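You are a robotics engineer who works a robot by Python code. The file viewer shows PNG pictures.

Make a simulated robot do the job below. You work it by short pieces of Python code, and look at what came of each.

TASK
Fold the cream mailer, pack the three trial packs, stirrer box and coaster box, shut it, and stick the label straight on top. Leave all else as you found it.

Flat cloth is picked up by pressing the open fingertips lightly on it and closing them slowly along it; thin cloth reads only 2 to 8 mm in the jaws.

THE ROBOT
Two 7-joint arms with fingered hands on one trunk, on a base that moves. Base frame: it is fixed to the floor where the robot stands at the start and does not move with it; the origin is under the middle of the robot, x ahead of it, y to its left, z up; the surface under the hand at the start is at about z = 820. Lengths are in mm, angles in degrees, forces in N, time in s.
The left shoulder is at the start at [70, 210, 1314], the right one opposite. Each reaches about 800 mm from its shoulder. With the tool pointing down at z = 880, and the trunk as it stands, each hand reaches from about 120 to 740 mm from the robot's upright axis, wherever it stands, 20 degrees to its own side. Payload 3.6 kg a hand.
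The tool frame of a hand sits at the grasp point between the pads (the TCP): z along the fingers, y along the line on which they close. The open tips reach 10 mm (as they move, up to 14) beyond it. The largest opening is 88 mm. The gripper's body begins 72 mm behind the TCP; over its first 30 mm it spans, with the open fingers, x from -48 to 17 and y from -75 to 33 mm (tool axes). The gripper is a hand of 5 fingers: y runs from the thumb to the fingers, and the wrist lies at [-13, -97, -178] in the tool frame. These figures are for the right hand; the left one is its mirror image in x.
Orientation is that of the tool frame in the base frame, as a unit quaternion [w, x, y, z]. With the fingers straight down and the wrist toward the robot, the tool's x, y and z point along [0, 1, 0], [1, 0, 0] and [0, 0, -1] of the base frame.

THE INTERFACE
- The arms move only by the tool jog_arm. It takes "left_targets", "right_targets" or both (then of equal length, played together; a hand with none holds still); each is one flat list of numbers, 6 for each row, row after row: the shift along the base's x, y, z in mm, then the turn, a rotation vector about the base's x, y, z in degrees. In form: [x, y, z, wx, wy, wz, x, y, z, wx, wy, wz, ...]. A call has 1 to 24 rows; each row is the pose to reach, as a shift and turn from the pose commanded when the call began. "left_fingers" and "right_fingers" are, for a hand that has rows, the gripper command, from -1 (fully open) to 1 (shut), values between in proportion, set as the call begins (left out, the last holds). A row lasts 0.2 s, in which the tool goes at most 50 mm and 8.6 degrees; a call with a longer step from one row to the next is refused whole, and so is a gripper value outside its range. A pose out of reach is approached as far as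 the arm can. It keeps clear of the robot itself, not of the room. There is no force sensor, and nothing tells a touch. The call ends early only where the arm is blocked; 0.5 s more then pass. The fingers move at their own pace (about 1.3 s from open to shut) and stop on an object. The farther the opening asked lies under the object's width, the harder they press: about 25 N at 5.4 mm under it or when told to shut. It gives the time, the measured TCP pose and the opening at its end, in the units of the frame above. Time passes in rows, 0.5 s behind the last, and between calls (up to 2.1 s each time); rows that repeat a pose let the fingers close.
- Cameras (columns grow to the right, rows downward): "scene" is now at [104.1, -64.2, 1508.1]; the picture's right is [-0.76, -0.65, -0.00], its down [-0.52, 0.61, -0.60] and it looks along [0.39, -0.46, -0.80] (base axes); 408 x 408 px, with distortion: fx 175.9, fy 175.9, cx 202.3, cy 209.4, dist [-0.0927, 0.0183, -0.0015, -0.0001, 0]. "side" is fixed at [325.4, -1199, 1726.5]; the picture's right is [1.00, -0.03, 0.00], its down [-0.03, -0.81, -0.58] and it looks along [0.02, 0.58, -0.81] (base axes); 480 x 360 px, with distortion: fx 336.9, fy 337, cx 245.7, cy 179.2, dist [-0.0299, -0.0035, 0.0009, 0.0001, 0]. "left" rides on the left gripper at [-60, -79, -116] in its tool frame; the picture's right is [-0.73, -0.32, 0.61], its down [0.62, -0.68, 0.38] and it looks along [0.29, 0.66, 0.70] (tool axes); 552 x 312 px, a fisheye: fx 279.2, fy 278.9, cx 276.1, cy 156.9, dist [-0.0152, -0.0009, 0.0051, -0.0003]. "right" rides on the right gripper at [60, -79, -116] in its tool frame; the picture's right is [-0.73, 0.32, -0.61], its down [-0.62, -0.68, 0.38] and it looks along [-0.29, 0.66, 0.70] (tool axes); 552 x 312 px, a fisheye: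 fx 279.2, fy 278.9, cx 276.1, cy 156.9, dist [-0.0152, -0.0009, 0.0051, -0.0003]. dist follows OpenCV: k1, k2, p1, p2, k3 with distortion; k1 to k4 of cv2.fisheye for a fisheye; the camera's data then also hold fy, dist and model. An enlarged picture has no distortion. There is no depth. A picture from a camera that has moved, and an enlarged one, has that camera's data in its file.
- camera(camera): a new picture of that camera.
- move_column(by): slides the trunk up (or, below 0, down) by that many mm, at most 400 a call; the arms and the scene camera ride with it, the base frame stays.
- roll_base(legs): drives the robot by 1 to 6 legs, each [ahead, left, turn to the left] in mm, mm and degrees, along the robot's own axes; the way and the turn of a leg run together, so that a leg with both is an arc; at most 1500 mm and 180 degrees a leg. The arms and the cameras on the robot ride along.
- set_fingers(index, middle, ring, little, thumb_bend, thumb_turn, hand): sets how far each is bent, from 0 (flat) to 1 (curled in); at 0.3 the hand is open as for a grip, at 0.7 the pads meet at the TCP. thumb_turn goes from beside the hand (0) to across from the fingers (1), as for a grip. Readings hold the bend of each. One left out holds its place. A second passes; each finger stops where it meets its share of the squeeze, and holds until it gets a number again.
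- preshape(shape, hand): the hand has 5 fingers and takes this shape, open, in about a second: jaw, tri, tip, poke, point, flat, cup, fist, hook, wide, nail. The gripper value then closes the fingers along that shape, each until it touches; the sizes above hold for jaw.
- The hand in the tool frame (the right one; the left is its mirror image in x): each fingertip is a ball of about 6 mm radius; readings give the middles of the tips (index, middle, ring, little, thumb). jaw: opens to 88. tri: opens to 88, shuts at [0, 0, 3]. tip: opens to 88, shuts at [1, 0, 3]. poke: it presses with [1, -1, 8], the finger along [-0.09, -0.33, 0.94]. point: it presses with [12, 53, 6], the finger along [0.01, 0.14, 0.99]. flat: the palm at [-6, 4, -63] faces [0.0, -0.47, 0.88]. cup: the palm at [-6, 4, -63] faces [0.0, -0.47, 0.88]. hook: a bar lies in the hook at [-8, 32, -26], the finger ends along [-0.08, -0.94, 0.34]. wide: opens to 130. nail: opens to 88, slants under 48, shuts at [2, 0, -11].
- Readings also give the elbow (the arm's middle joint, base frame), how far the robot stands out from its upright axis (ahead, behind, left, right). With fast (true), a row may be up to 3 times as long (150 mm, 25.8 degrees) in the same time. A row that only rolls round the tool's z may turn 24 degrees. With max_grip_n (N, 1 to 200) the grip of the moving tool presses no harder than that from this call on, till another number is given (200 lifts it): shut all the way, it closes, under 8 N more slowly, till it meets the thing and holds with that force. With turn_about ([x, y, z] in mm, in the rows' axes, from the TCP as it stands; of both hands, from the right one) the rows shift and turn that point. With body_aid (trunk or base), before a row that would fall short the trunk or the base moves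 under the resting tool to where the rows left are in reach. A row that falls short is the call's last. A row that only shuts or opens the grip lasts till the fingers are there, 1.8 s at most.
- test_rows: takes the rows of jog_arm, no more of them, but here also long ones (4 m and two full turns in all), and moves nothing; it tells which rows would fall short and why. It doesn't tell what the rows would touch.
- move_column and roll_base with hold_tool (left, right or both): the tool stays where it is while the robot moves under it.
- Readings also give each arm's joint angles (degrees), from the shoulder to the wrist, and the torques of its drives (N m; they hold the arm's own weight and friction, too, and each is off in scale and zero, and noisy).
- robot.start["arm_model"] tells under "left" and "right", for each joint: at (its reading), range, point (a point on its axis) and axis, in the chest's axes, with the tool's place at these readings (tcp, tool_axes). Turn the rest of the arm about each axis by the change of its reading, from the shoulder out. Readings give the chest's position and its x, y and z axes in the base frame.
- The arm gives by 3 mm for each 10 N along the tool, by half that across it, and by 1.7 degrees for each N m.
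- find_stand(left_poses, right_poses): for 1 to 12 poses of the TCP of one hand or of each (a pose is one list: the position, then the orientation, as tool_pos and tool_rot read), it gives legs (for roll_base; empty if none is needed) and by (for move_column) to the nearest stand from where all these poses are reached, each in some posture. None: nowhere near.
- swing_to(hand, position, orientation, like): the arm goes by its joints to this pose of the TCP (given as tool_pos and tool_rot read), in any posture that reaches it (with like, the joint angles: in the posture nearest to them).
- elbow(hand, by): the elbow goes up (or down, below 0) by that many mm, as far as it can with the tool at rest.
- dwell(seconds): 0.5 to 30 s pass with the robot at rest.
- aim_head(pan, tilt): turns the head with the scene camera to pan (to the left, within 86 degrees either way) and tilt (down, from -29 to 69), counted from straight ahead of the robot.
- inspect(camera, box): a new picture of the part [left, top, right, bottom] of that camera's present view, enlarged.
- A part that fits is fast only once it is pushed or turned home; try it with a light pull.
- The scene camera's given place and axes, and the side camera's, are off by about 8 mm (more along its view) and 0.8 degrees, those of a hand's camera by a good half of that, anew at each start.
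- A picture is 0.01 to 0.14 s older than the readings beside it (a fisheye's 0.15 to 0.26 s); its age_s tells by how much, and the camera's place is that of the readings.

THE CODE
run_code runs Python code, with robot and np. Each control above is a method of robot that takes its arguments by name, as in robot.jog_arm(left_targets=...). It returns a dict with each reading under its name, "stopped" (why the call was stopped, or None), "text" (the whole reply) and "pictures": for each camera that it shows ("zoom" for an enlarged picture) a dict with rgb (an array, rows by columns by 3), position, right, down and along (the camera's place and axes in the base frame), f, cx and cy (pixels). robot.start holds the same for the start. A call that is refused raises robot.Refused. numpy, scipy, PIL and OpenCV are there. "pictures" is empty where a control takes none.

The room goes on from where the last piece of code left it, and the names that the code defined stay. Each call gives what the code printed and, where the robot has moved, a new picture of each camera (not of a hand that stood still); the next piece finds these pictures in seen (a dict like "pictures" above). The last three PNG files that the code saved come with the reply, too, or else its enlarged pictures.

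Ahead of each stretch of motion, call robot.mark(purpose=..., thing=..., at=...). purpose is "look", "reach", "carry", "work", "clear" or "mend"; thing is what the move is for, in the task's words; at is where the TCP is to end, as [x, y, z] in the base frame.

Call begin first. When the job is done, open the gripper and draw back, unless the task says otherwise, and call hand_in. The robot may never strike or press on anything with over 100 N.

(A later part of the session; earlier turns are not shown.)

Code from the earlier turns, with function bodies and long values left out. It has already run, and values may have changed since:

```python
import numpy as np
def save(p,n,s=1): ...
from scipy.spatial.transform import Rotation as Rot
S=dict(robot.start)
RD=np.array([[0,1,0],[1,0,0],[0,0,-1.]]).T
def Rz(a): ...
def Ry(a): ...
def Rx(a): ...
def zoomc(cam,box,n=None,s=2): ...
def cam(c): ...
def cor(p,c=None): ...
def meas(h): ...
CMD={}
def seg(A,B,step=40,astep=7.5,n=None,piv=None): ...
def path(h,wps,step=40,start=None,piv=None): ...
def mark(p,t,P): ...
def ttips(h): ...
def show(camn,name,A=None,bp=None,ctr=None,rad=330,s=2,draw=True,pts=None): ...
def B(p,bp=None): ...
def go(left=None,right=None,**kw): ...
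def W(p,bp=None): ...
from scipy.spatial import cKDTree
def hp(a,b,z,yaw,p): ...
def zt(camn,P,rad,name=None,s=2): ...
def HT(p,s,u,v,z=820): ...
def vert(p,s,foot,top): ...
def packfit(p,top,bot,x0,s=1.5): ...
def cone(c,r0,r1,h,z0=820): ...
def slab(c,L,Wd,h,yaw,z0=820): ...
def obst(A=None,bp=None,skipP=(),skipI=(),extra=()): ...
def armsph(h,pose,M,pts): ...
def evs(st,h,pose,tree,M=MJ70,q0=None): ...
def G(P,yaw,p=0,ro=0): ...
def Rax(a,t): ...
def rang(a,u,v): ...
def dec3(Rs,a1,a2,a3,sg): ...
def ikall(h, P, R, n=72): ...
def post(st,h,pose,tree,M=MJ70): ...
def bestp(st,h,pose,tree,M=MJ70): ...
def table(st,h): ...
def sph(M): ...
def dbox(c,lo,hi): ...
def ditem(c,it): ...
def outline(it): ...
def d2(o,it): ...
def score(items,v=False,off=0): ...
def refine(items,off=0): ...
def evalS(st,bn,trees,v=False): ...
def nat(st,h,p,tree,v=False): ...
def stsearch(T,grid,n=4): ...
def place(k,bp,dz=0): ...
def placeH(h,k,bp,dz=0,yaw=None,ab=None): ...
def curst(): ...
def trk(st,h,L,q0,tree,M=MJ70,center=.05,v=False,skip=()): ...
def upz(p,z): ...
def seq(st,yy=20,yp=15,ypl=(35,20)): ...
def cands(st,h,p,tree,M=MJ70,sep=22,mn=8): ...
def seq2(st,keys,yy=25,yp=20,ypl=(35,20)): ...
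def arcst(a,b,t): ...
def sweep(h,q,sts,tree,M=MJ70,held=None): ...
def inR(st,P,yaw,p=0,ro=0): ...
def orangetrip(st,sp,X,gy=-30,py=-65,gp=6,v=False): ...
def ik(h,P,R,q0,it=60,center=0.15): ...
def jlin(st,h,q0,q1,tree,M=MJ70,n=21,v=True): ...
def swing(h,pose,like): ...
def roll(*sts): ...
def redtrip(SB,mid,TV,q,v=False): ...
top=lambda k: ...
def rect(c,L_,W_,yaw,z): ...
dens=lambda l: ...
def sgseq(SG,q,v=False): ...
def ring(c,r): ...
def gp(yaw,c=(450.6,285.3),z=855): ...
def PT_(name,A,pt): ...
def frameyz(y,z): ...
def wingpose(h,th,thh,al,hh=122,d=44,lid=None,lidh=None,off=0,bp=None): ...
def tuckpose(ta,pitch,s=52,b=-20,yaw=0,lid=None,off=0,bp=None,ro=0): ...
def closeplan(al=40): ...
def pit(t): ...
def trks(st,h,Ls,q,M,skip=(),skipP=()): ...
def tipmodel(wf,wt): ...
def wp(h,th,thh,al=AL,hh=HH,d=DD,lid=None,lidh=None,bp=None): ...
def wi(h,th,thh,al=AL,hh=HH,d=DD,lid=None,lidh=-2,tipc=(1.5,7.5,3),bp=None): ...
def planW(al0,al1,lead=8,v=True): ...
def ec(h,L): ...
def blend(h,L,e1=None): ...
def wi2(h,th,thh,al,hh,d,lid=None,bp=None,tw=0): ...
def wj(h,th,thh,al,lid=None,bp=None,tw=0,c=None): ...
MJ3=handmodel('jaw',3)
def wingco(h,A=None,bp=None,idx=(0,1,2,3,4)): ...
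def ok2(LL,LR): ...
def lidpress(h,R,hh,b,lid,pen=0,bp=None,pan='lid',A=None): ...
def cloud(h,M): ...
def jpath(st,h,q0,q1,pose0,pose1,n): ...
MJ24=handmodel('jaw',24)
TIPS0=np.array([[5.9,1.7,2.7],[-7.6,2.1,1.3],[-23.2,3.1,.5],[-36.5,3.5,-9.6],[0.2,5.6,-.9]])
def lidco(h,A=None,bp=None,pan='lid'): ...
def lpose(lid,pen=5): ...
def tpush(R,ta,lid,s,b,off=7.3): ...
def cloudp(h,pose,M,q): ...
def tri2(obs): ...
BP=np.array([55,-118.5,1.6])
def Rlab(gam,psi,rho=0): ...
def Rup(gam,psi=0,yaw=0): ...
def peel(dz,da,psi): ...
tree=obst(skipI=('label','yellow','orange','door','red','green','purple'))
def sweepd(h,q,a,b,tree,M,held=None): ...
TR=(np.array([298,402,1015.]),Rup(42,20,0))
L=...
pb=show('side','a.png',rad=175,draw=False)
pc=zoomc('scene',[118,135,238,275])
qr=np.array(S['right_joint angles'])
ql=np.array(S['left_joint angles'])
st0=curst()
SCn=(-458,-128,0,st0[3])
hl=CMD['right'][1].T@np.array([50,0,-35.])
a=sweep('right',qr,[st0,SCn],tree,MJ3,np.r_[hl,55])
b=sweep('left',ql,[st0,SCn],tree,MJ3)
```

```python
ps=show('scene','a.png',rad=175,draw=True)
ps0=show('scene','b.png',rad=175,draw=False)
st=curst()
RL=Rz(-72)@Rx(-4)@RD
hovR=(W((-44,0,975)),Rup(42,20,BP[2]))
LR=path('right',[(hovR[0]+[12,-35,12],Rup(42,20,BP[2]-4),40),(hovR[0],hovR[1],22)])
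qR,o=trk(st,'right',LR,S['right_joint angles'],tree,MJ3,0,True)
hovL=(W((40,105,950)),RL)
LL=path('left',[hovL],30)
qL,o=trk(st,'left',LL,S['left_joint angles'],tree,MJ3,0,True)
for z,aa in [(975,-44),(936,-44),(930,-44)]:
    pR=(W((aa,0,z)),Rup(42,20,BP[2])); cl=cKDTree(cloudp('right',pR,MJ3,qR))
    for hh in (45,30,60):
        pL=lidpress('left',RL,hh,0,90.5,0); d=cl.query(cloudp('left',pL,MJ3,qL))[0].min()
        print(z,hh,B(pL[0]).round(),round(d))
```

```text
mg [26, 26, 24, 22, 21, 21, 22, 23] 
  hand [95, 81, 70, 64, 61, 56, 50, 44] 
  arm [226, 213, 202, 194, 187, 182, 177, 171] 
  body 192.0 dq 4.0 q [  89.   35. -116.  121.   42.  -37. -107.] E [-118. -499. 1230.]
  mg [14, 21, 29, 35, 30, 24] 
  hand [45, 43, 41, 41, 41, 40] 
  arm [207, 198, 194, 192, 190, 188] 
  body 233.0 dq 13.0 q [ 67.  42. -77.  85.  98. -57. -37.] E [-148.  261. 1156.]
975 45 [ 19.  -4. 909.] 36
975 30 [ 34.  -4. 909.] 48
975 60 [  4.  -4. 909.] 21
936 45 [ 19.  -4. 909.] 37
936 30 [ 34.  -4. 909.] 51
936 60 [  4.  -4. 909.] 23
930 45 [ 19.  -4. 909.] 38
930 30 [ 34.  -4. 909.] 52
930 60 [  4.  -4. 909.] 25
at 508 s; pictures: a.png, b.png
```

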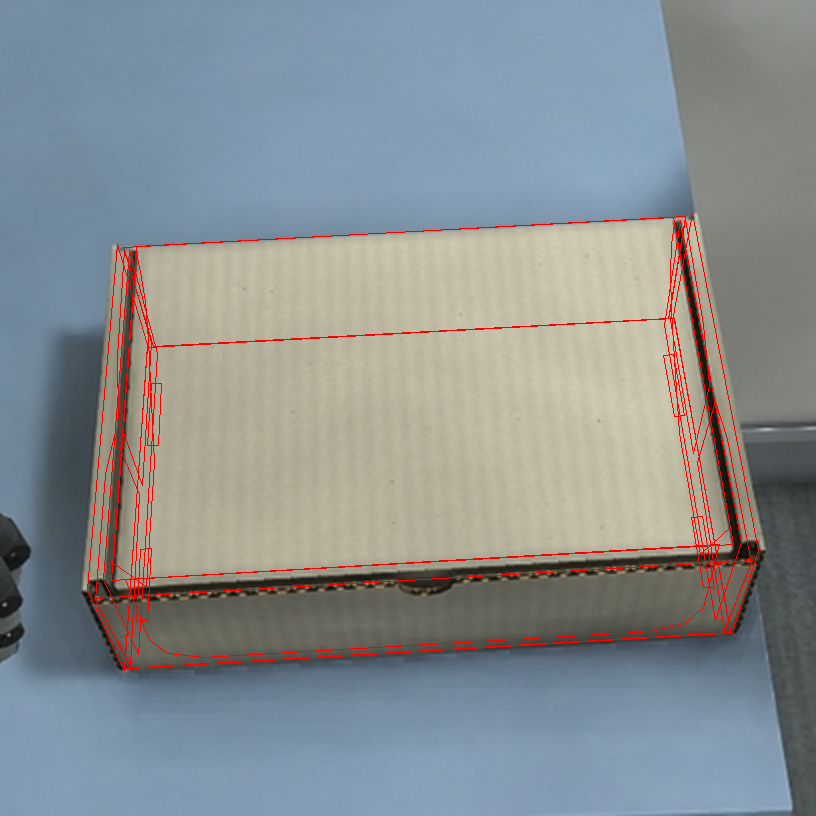

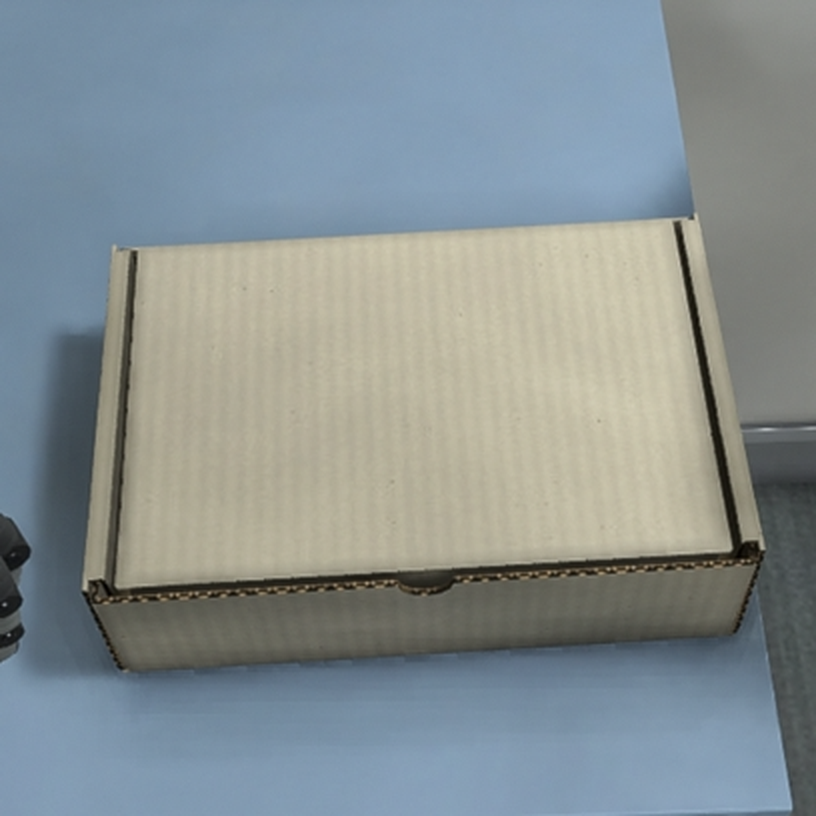

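```python
print(TIPS0)
LC=[]
for n,a,b in [('FL',(444,68),(115,583)),('BL',(752,176),(137,250)),('BR',(515,683),(674,221)),('FR',(174,528),(733,548))]:
    x,e=tri2([(pb,2,*a),(ps0,2,*b)]); LC.append(x); print(n,x.round(1),B(x).round(1),round(e,1))
LC=np.array(LC); print(LC.mean(0), np.degrees(np.arctan2(*(LC[1]+LC[2]-LC[0]-LC[3])[[1,0]])), np.degrees(np.arctan2(*(LC[0]+LC[1]-LC[2]-LC[3])[[1,0]]))-90)
```

```text
[[  5.9   1.7   2.7]
 [ -7.6   2.1   1.3]
 [-23.2   3.1   0.5]
 [-36.5   3.5  -9.6]
 [  0.2   5.6  -0.9]]
FL [-32.6   1.3 896.9] [-84.3 122.2 896.9] 0.3
BL [135.9   7.5 900. ] [ 84.3 123.7 900. ] 0.5
BR [ 142.  -239.7  900.7] [  83.5 -123.6  900.7] 0.2
FR [ -25.7 -243.9  896.4] [ -84.1 -123.1  896.4] 0.4
[  54.87786089 -118.69832816  898.50545408] 1.7646478782248736 1.5217139193993319
at 508 s; pictures: none, as the robot has not moved
```

```python
BP=np.array([54.9,-118.7,1.6])
hovR=(W((-44,0,972)),Rup(42,20,BP[2]))
LR=path('right',[(hovR[0]+[12,-35,12],Rup(42,20,BP[2]-4),40),(hovR[0],hovR[1],22)])
hovL=(W((25,100,945)),RL)
LL=seg(CMD['left'],hovL,n=len(LR))
mark('carry','label',hovR[0])
r=go(left=LL,right=LR)
pz=zt('side',W((0,0,930)),120,'a.png',2)
ps=zt('scene',W((0,0,930)),120,'b.png',2)
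pl=cor(cam('left')); save(pl,'c.png',2)
pr=cor(cam('right'))
```

```text
left [ 80.1 -15.  941.9] err [ 3.   3.  -3.1] 0.3 w 0.0 q [ 66.  44. -77.  89.  96. -55. -34.] elb [-157.  265. 1154.]
right [  11.9 -118.9  970.3] err [ 1.   1.  -1.7] 0.3 w 0.0 q [  88.   34. -115.  121.   42.  -37. -108.] elb [-118. -500. 1225.]
at 511 s; pictures: scene, right, left, side, a.png, b.png, c.png
```

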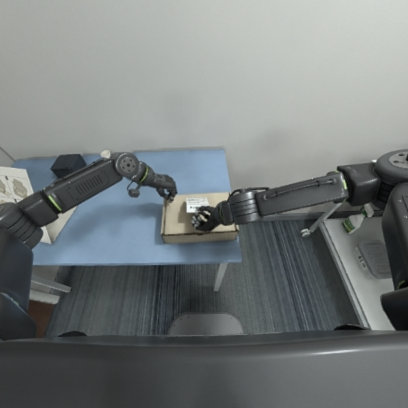

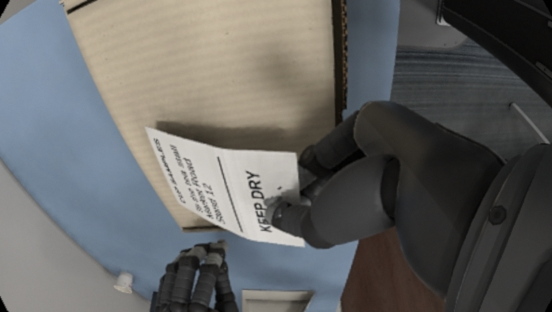

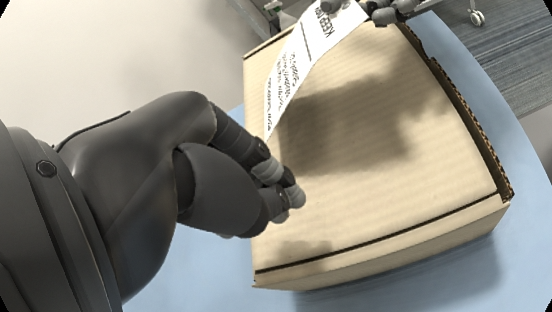

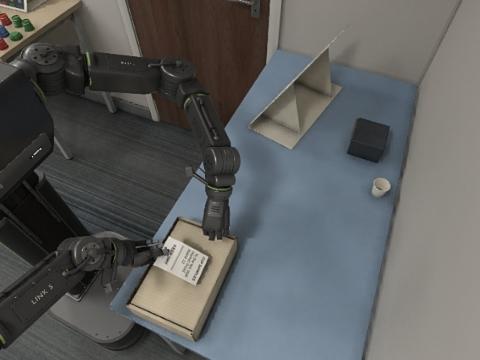

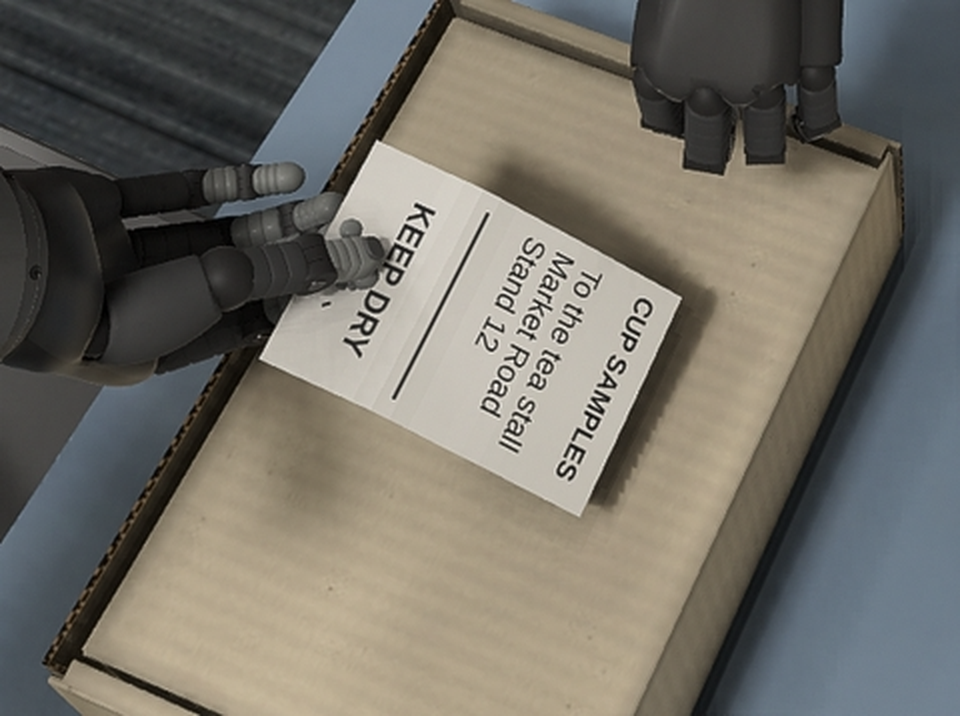

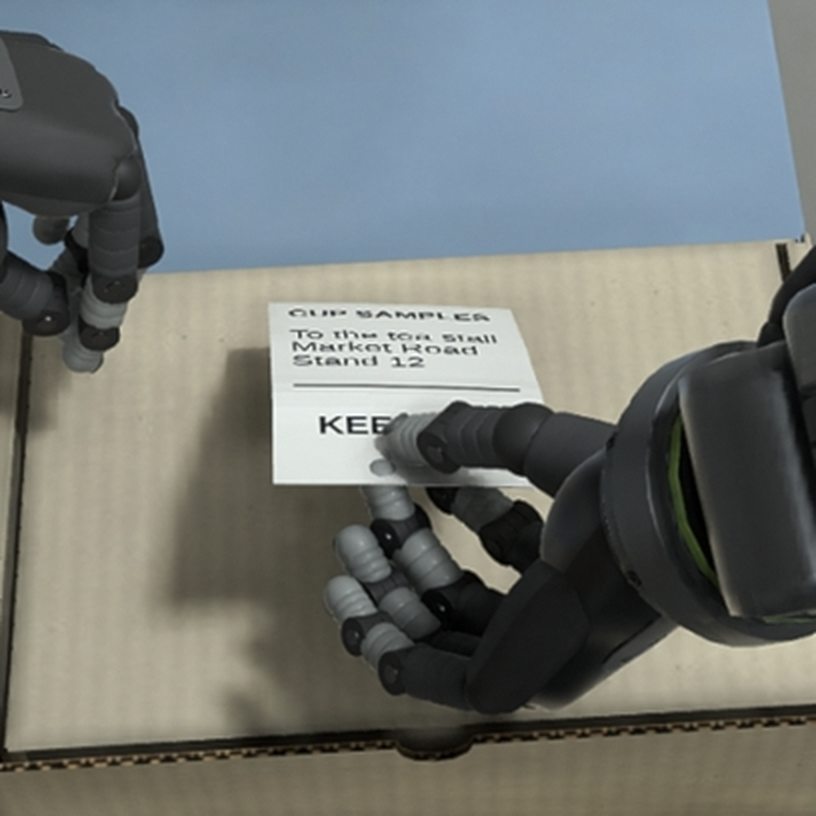

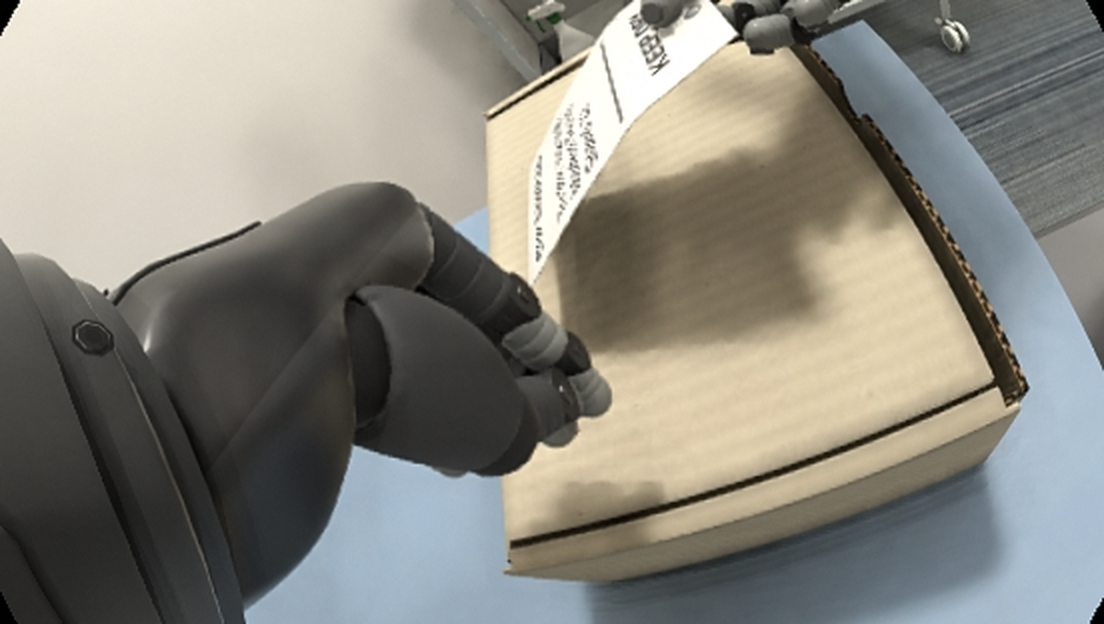

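```python
save(pr,'c.png',2)
def lab(obsd):
    out={}
    for n,o in obsd.items():
        x,e=tri2(o); out[n]=B(x); print(n,B(x).round(1),round(e,1))
    return out
o=lab({'nL':[(pz,2,380,140),(ps,2,273,484)],'fL':[(pz,2,682,298),(ps,2,268,303)],'fR':[(pz,2,581,516),(ps,2,510,309)],
 'nR':[(pz,2,260,358),(pr,2,592,305)],'nL3':[(pz,2,380,140),(ps,2,273,484),(pl,2,740,35)],'fL3':[(pz,2,682,298),(ps,2,268,303),(pl,2,533,283)],'fR3':[(pz,2,581,516),(ps,2,510,309),(pl,2,528,150)],
 'lineL':[(pz,2,487,213),(ps,2,293,385)],'lineR':[(pz,2,394,398),(ps,2,520,390)]})
print(np.linalg.norm(o['fL']-o['fR']),np.linalg.norm(o['fL']-o['nL']))
print(B(ttips('right')).round(1)); print(B(ttips('left')).round(1))
```

```text
nL [-52.8  39.3 975.7] 0.5
fL [ 48.2  44.2 927.4] 0.2
fR [ 47.8 -31.  918.6] 0.6
nR [-54.4 -35.8 965.5] 0.1
nL3 [-53.9  39.  977.2] 1.7
fL3 [ 46.1  42.8 929.5] 3.0
fR3 [ 44.9 -32.9 924.7] 5.0
lineL [-12.6  33.9 965. ] 0.0
lineR [-12.7 -29.5 957.2] 0.4
75.78913226558377 112.08889889331243
[[-37.8  -0.8 965.2]
 [-48.2  10.  967.7]
 [-63.5  17.4 958. ]
 [-80.2  21.  961.1]
 [-40.6   0.6 973.7]]
[[ 23.6  99.3 939.9]
 [ 35.9 103.1 940.1]
 [ 51.2 106.5 939.9]
 [ 64.6 110.1 949.1]
 [ 29.6  97.5 942.8]]
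at 511 s; pictures: c.png
```

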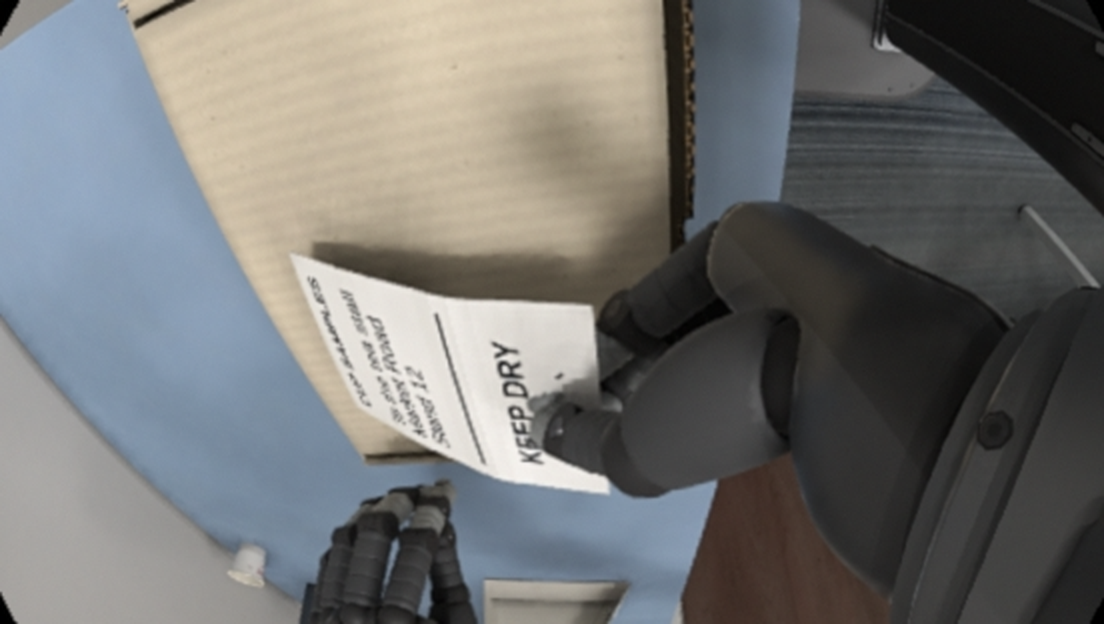

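```python
Pm,Rm=meas('right')
Rb_=Rz(BP[2])
ax=(o['fL']-o['fR'])+(o['nL']-o['nR'])+(o['lineL']-o['lineR']); ax/=np.linalg.norm(ax); print('cross axis',ax.round(4))
loc={k:Rm.T@(W(v)-Pm) for k,v in o.items() if k in('nL','nR','fL','fR','lineL','lineR')}
axl=Rm.T@(Rb_@ax)
Rlev=Rot.align_vectors([Rb_@[0,1,0]],[Rb_@ax])[0].as_matrix()@Rm
def Rpl(dpsi): return Rb_@Ry(dpsi)@Rb_.T@Rlev
for dpsi in (0,8,15):
    R=Rpl(dpsi); print('dpsi',dpsi,{k:(Rb_.T@R@v).round(1).tolist() for k,v in loc.items()})
    for nm,M in (('3',MJ3),('24',MJ24)):
        print('   ',nm,{k:round(float(((m[:,:3]@R.T)[:,2]-m[:,3]).min()),1) for k,m in M.items()})
    q,oo=trk(st,'right',path('right',[(W((-36,0,932)),R)]),S['right_joint angles'],tree,MJ3,0,True)
print({k:v for k,v in S.items() if 'bend' in k or 'finger' in k})
```

```text
cross axis [0.0094 0.9922 0.1242]
dpsi 0 {'nL': [-10.2, 38.6, 0.6], 'fL': [90.8, 38.4, -48.0], 'fR': [91.1, -37.3, -47.4], 'nR': [-11.0, -37.2, -0.2], 'lineL': [30.1, 32.3, -9.4], 'lineR': [30.6, -31.6, -9.2]}
    3 {'palm': -4.7, 'wrist': 54.3, 'cam': 88.9, 'ftips': -14.7, 'ttip': 0.3, 'fing': -27.2, 'thumb': 14.7}
    24 {'palm': -4.7, 'wrist': 54.3, 'cam': 88.9, 'ftips': -24.5, 'ttip': 10.1, 'fing': -32.2, 'thumb': 22.5}
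  mg [26, 29] 
  hand [23, 5] 
  arm [154, 140] 
  body 195.0 dq 3.0 q [  87.   30. -118.  115.   43.  -40. -110.] E [-106. -474. 1218.]
dpsi 8 {'nL': [-10.0, 38.6, 2.0], 'fL': [83.2, 38.4, -60.2], 'fR': [83.6, -37.3, -59.6], 'nR': [-11.0, -37.2, 1.3], 'lineL': [28.5, 32.3, -13.5], 'lineR': [29.0, -31.6, -13.4]}
    3 {'palm': 1.9, 'wrist': 63.6, 'cam': 89.8, 'ftips': -15.0, 'ttip': -0.3, 'fing': -22.9, 'thumb': 14.7}
    24 {'palm': 1.9, 'wrist': 63.6, 'cam': 89.8, 'ftips': -24.1, 'ttip': 8.9, 'fing': -30.1, 'thumb': 22.0}
  mg [27, 25] 
  hand [25, 9] 
  arm [158, 148] 
  body 206.0 dq 10.0 q [  92.   27. -122.  112.   61.  -34. -118.] E [-100. -463. 1244.]
dpsi 15 {'nL': [-9.7, 38.6, 3.2], 'fL': [75.2, 38.4, -69.9], 'fR': [75.7, -37.3, -69.4], 'nR': [-10.7, -37.2, 2.7], 'lineL': [26.7, 32.3, -16.9], 'lineR': [27.2, -31.6, -16.8]}
    3 {'palm': 7.3, 'wrist': 70.1, 'cam': 88.8, 'ftips': -15.1, 'ttip': -0.9, 'fing': -20.6, 'thumb': 14.3}
    24 {'palm': 7.3, 'wrist': 70.1, 'cam': 88.8, 'ftips': -23.6, 'ttip': 7.6, 'fing': -27.9, 'thumb': 21.1}
  mg [27, 25, 22] 
  hand [32, 22, 11] 
  arm [164, 160, 155] 
  body 207.0 dq 15.0 q [  96.   25. -125.  108.   81.  -31. -130.] E [ -96. -452. 1262.]
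{'left_bend': [0.71, 0.72, 0.71, 0.71, 0.76, 1.0], 'left_fingertips': [[-5.2, 2.2, 2.4], [7.6, 2.1, 1.3], [23.2, 3.1, 0.5], [36.5, 3.5, -9.6], [-0.2, 5.6, -0.9]], 'right_bend': [0.69, 0.71, 0.6, 0.58, 0.72, 1.0], 'right_fingertips': [[5.8, 3.0, 3.7], [-9.4, 4.2, 3.1], [-22.3, 18.6, -0.1], [-36.2, 21.5, -10.1], [1.0, -4.0, 0.5]]}
at 511 s; pictures: none, as the robot has not moved
```

```python
RP=Rpl(6)
far=(Rb_.T@RP@(loc['fL']+loc['fR'])/2); print(far)
P1=W((57-far[0],-far[1],900-far[2]+6))
eR=meas('right')[0]-CMD['right'][0]
dR=meas('right')[1]@CMD['right'][1].T
RPc=dR.T@RP
LR=seg(CMD['right'],(P1-eR*.6,RPc),n=4)
r=go(right=LR)
pz=zt('side',W((0,0,920)),110,'a.png',2)
ps=zt('scene',W((0,0,920)),110,'b.png',2)
pl=cor(cam('left')); save(pl,'c.png',2)
print(B(meas('right')[0]),B(P1))
```

```text
[ 85.4540847    0.54569043 -56.95777167]
left [ 80.3 -14.8 941.8] err [ 3.2  3.2 -3.2] 0.3 w 0.0 q [ 66.  44. -77.  89.  96. -55. -34.] elb [-157.  265. 1154.]
right [  27.9 -119.   964.3] err [2.  1.6 0.3] 0.2 w 0.0 q [  96.   28. -120.  114.   62.  -37. -118.] elb [-104. -466. 1261.]
[-27.0227657    0.40488126 964.3       ] [-28.4540847   -0.54569043 962.95777167]
at 512 s; pictures: scene, right, side, a.png, b.png, c.png
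```

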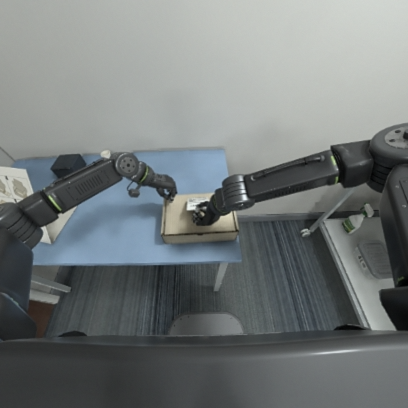

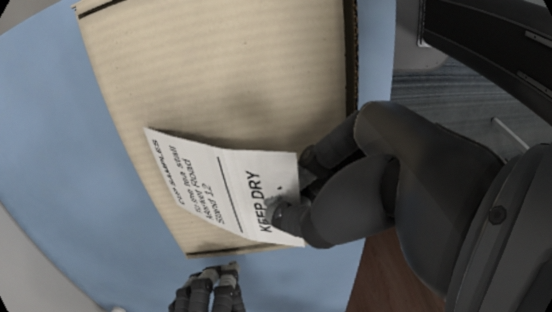

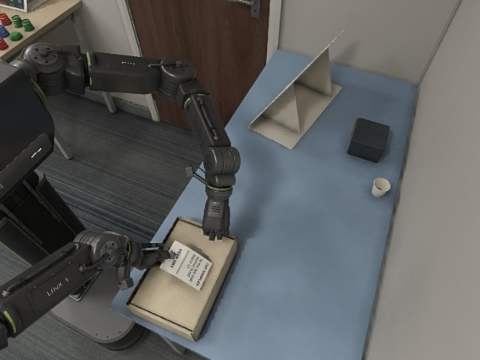

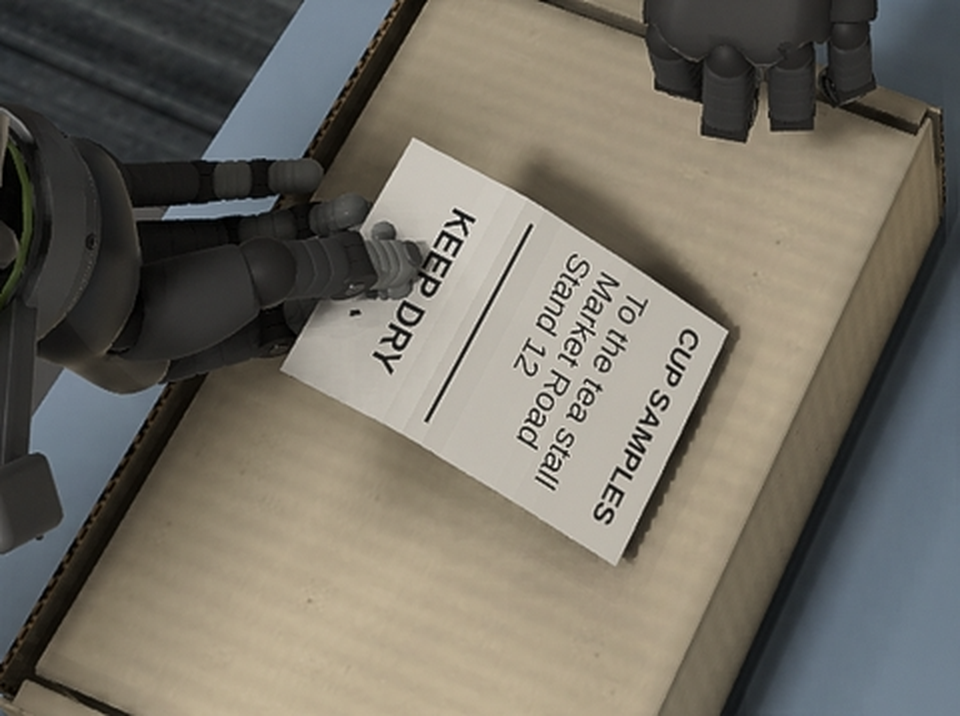

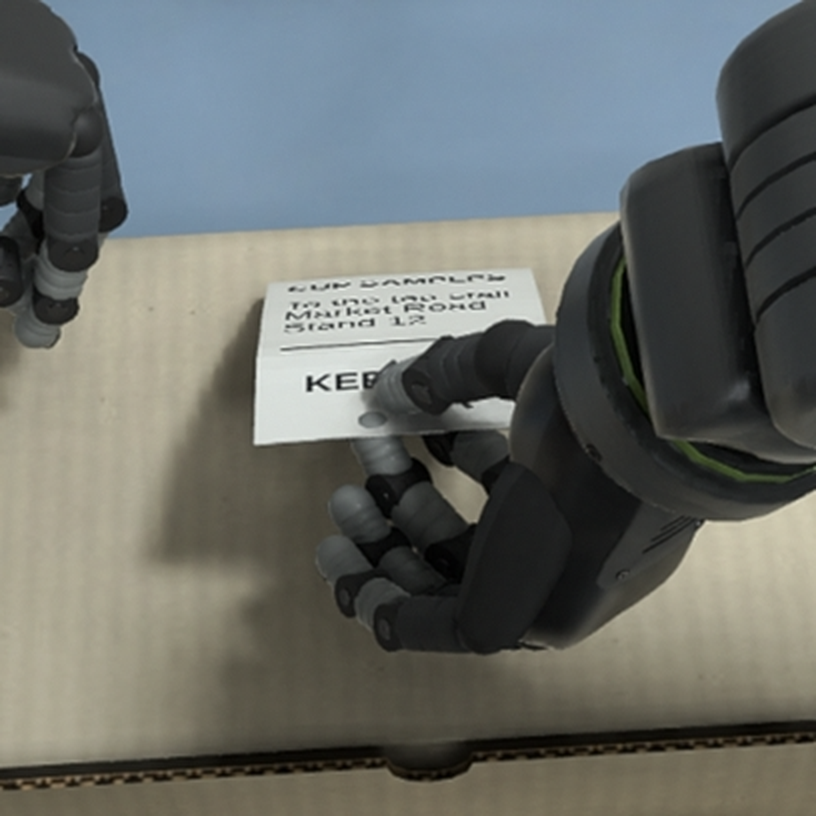

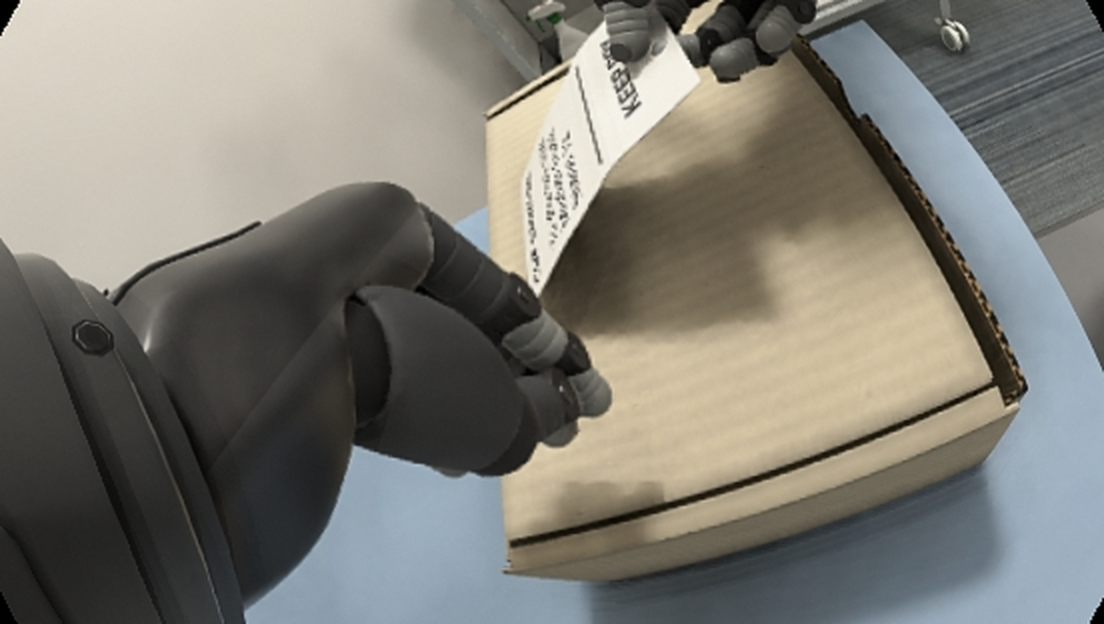

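```python
pr=cor(cam('right'))
o2=lab({'nL':[(pz,2,412,137),(ps,2,253,444)],'fL':[(pz,2,728,330),(ps,2,268,282)],'fR':[(pz,2,616,565),(ps,2,531,268)],'nR':[(pz,2,280,369),(pr,2,592,305)]})
d=o2['fL']-o2['fR']; print('far edge yaw',np.degrees(np.arctan2(-d[0],d[1])))
d=(o2['fL']+o2['fR']-o2['nL']-o2['nR']); print('axis yaw',np.degrees(np.arctan2(d[1],d[0])))
```

```text
nL [-38.4  38.9 966.8] 0.1
fL [ 58.6  39.1 909.2] 0.2
fR [ 58.9 -36.8 908.9] 0.3
nR [-39.3 -36.1 965.3] 0.8
far edge yaw 0.229598311364223
axis yaw -0.14828525520288294
at 512 s; pictures: none, as the robot has not moved
```

```python
eR=meas('right')[0]-CMD['right'][0]
Rc=CMD['right'][1]
wp=[W((-28.8,-0.6,956)),W((-31,-0.6,949)),W((-33.5,-0.6,942.5)),W((-35,-0.6,938))]
LR=[(p-eR*[.5,.5,0],Rc) for p in wp]
mark('carry','label',wp[-1])
hovL2=(W((22,45,930)),RL)
LL=seg(CMD['left'],hovL2,n=4)
r=go(left=LL,right=LR)
pz=zt('side',W((0,0,910)),110,'a.png',2)
ps=zt('scene',W((0,0,910)),110,'b.png',2)
pl=cor(cam('left')); save(pl,'c.png',2)
print(B(meas('right')[0])); print(B(ttips('left')).round(1)); print(B(ttips('right')).round(1))
```

```text
left [ 77.5 -73.1 930. ] err [ 1.8 -0.   0. ] 0.3 w 0.0 q [ 65.  37. -79.  88.  90. -52. -27.] elb [-139.  233. 1138.]
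right [  20.8 -119.9  938.5] err [1.9 1.1 0.5] 0.1 w 0.0 q [  92.   28. -120.  114.   56.  -37. -116.] elb [-102. -468. 1239.]
[-34.13562014  -0.29318879 938.5       ]
[[ 19.3  41.3 928. ]
 [ 31.6  45.  928.2]
 [ 46.9  48.6 927.9]
 [ 60.4  52.2 937.1]
 [ 25.3  39.5 930.9]]
[[-29.7  -2.9 932.4]
 [-39.8   8.3 935.4]
 [-56.1  14.3 926.4]
 [-72.5  18.1 930.7]
 [-31.4  -0.2 941.7]]
at 513 s; pictures: scene, right, left, side, a.png, b.png, c.png
```

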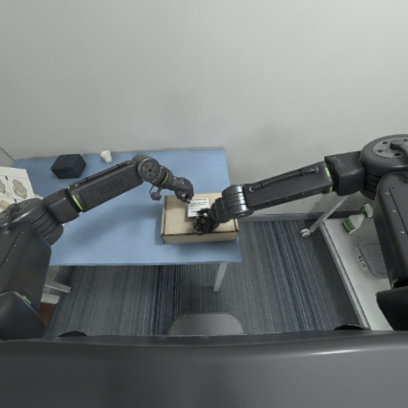

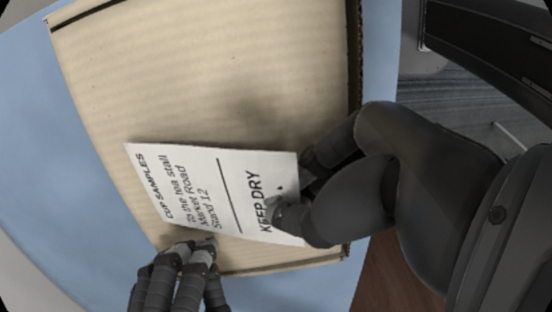

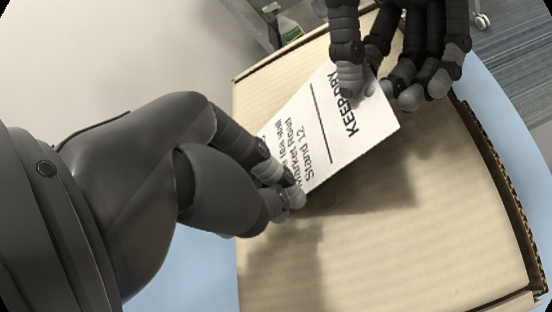

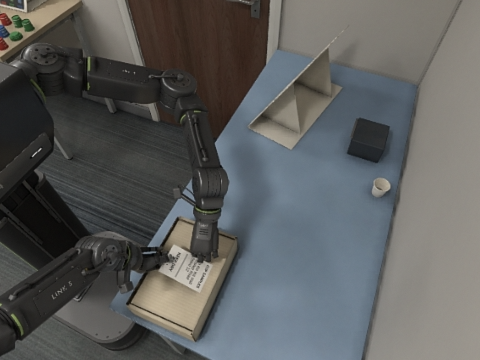

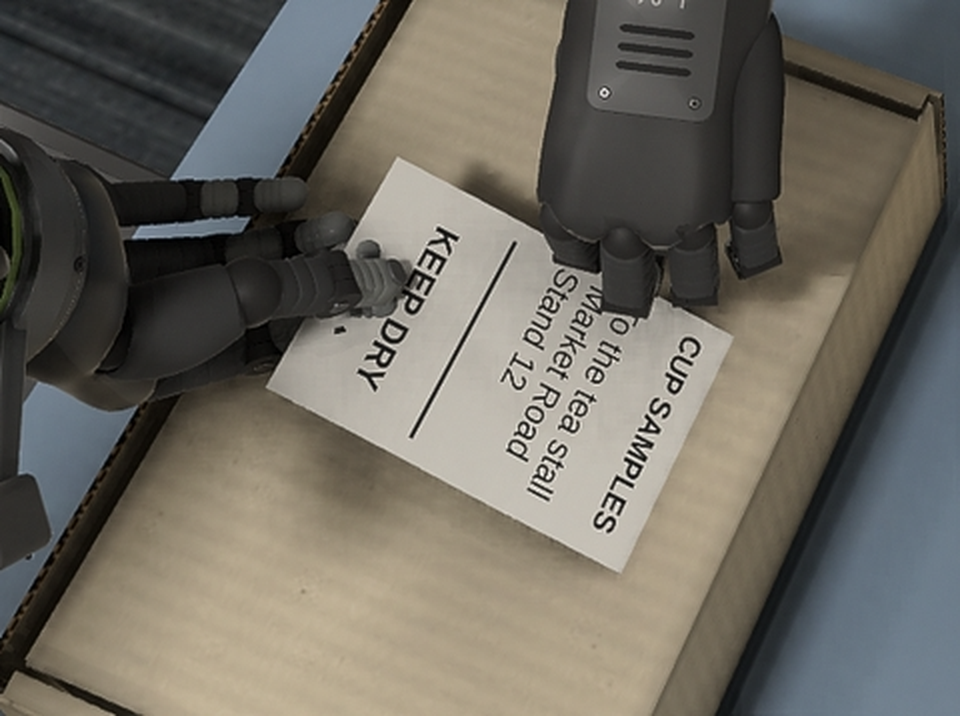

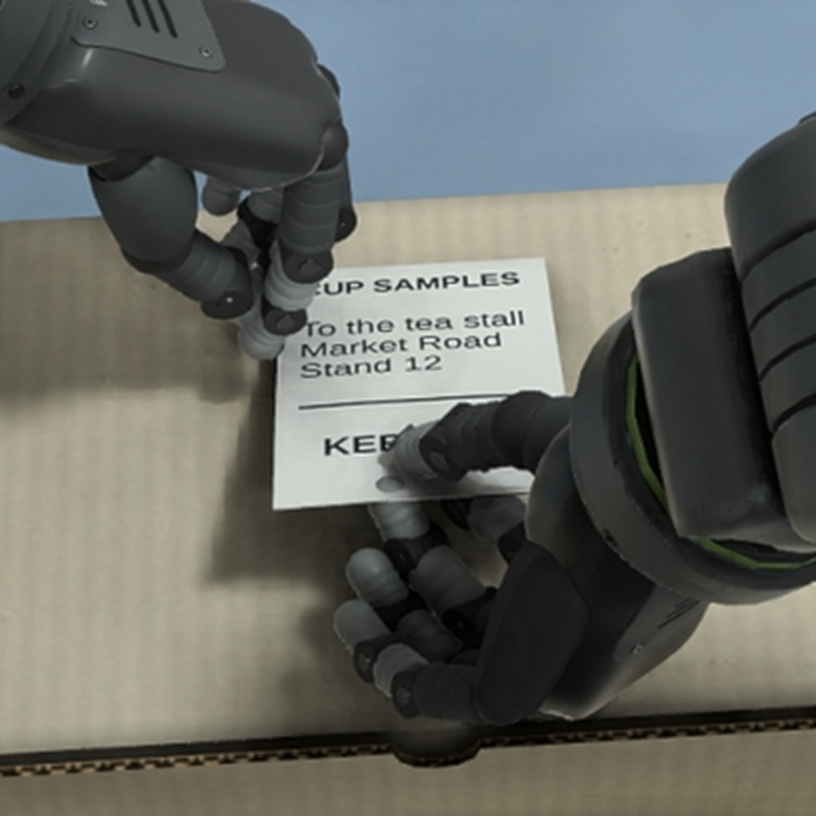

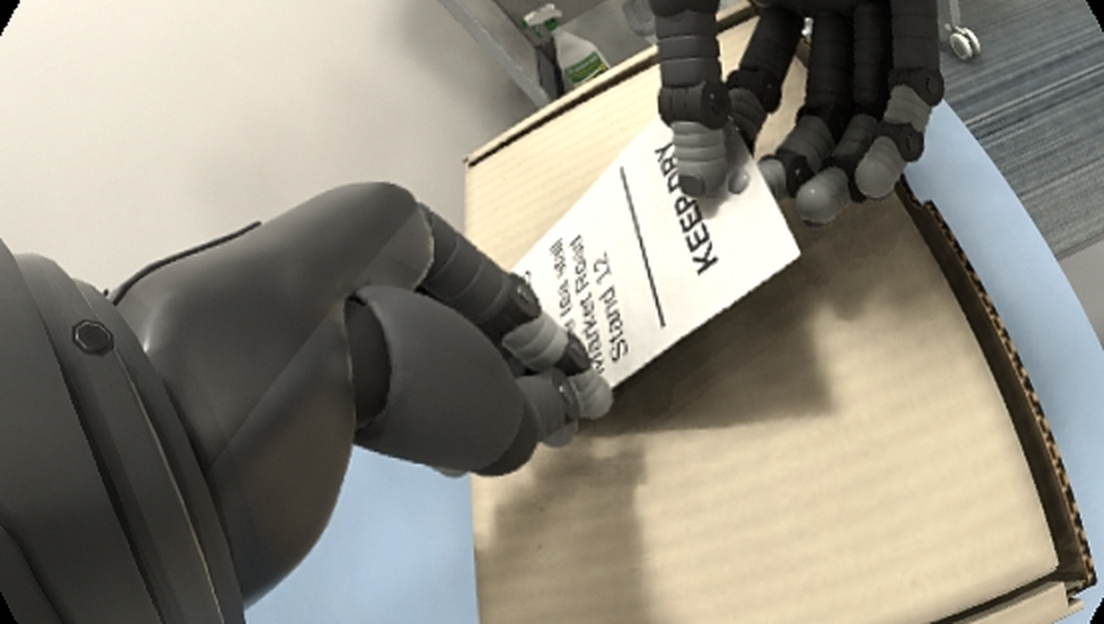

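```python
pr=cor(cam('right'))
o3=lab({'nL':[(pz,2,397,157),(ps,2,273,509)],'fR':[(pz,2,620,572),(ps,2,544,257)],'lineL':[(pz,2,514,242),(ps,2,299,407)]})
for z in (900,901): print(z,B(HT(pz,2,733,336,z)).round(1),B(HT(pz,2,620,572,z)).round(1))
pp=zt('side',W((45,-25,902)),45,'a.png',2)
save(pr,'b.png',2)
```

```text
nL [-45.8  37.2 940.2] 0.0
fR [ 60.9 -38.5 900.7] 0.3
lineL [ -5.6  31.  926.4] 0.1
900 [ 60.7  37.7 900. ] [ 60.8 -38.1 900. ]
901 [ 60.9  37.4 901. ] [ 61.  -38.3 901. ]
at 513 s; pictures: a.png, b.png
```

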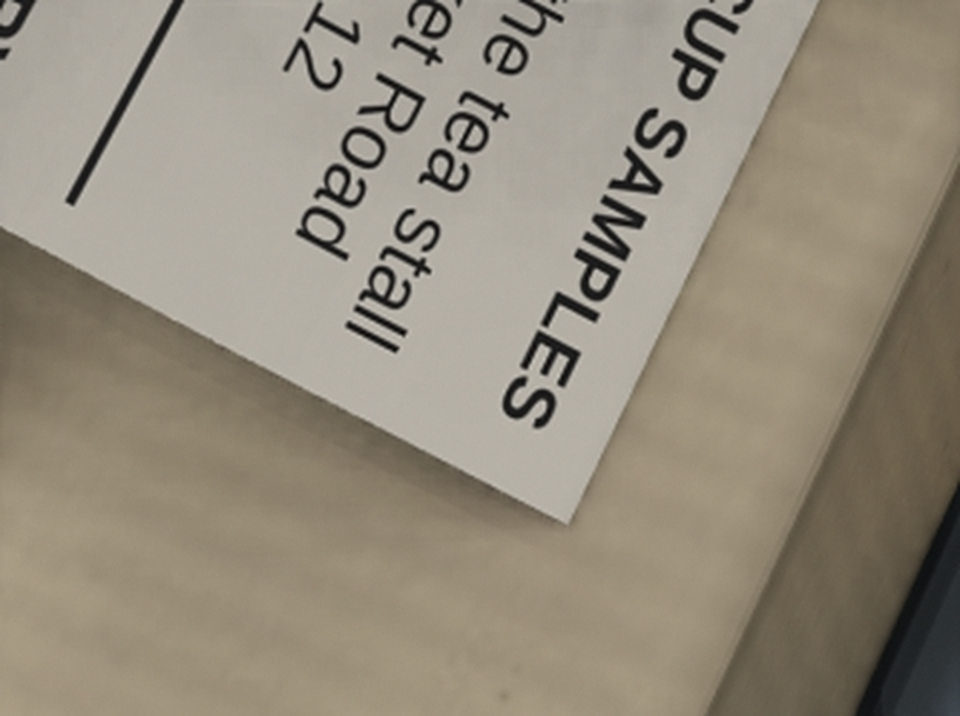

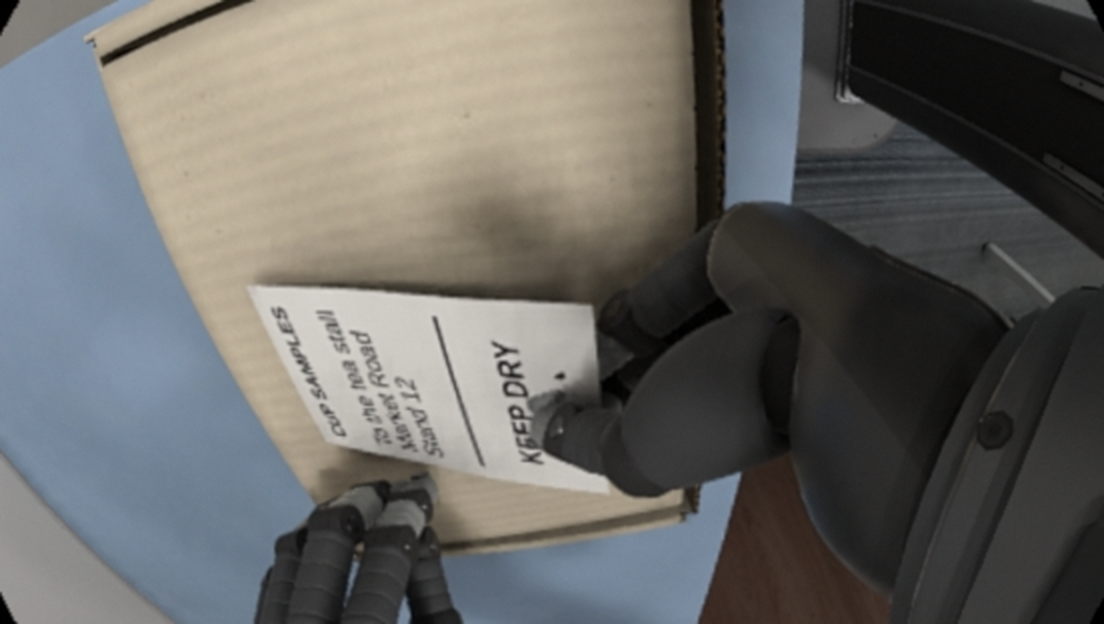

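```python
def LP(a,b,z,R=None): return (W((a,b,z)),RL if R is None else R)
mark('work','label',W((27,0,906)))
LL=path('left',[LP(25,18,929)+(28,),LP(27,3,922)+(20,),LP(27.5,0,915)+(10,),LP(27.5,0,910)+(10,),LP(27.5,0,906)+(10,)])
LL+=[LL[-1]]
r=go(left=LL)
print(B(ttips('left')).round(1)); print(B(ttips('right')).round(1))
pz=zt('side',W((0,0,910)),110,'a.png',2)
ps=zt('scene',W((0,0,910)),110,'b.png',2)
pr=cor(cam('right')); save(pr,'c.png',2)
```

```text
left [  86.2 -117.6  908.5] err [3.8 0.3 2.5] 0.5 w 0.0 q [ 65.  29. -81.  81.  88. -50. -26.] elb [-120.  195. 1128.]
right [  20.4 -120.   938.2] err [1.5 1.  0.2] 0.1 w 0.0 q [  92.   28. -120.  113.   56.  -36. -116.] elb [-104. -466. 1238.]
[[ 26.8  -3.5 906.4]
 [ 39.1   0.3 906.7]
 [ 53.7   4.4 907.2]
 [ 67.8   7.4 915.8]
 [ 32.8  -5.2 909.4]]
[[-30.1  -3.  932.1]
 [-40.2   8.3 935.1]
 [-56.5  14.3 926.1]
 [-72.9  18.1 930.4]
 [-31.9  -0.3 941.4]]
at 515 s; pictures: scene, left, side, a.png, b.png, c.png
```

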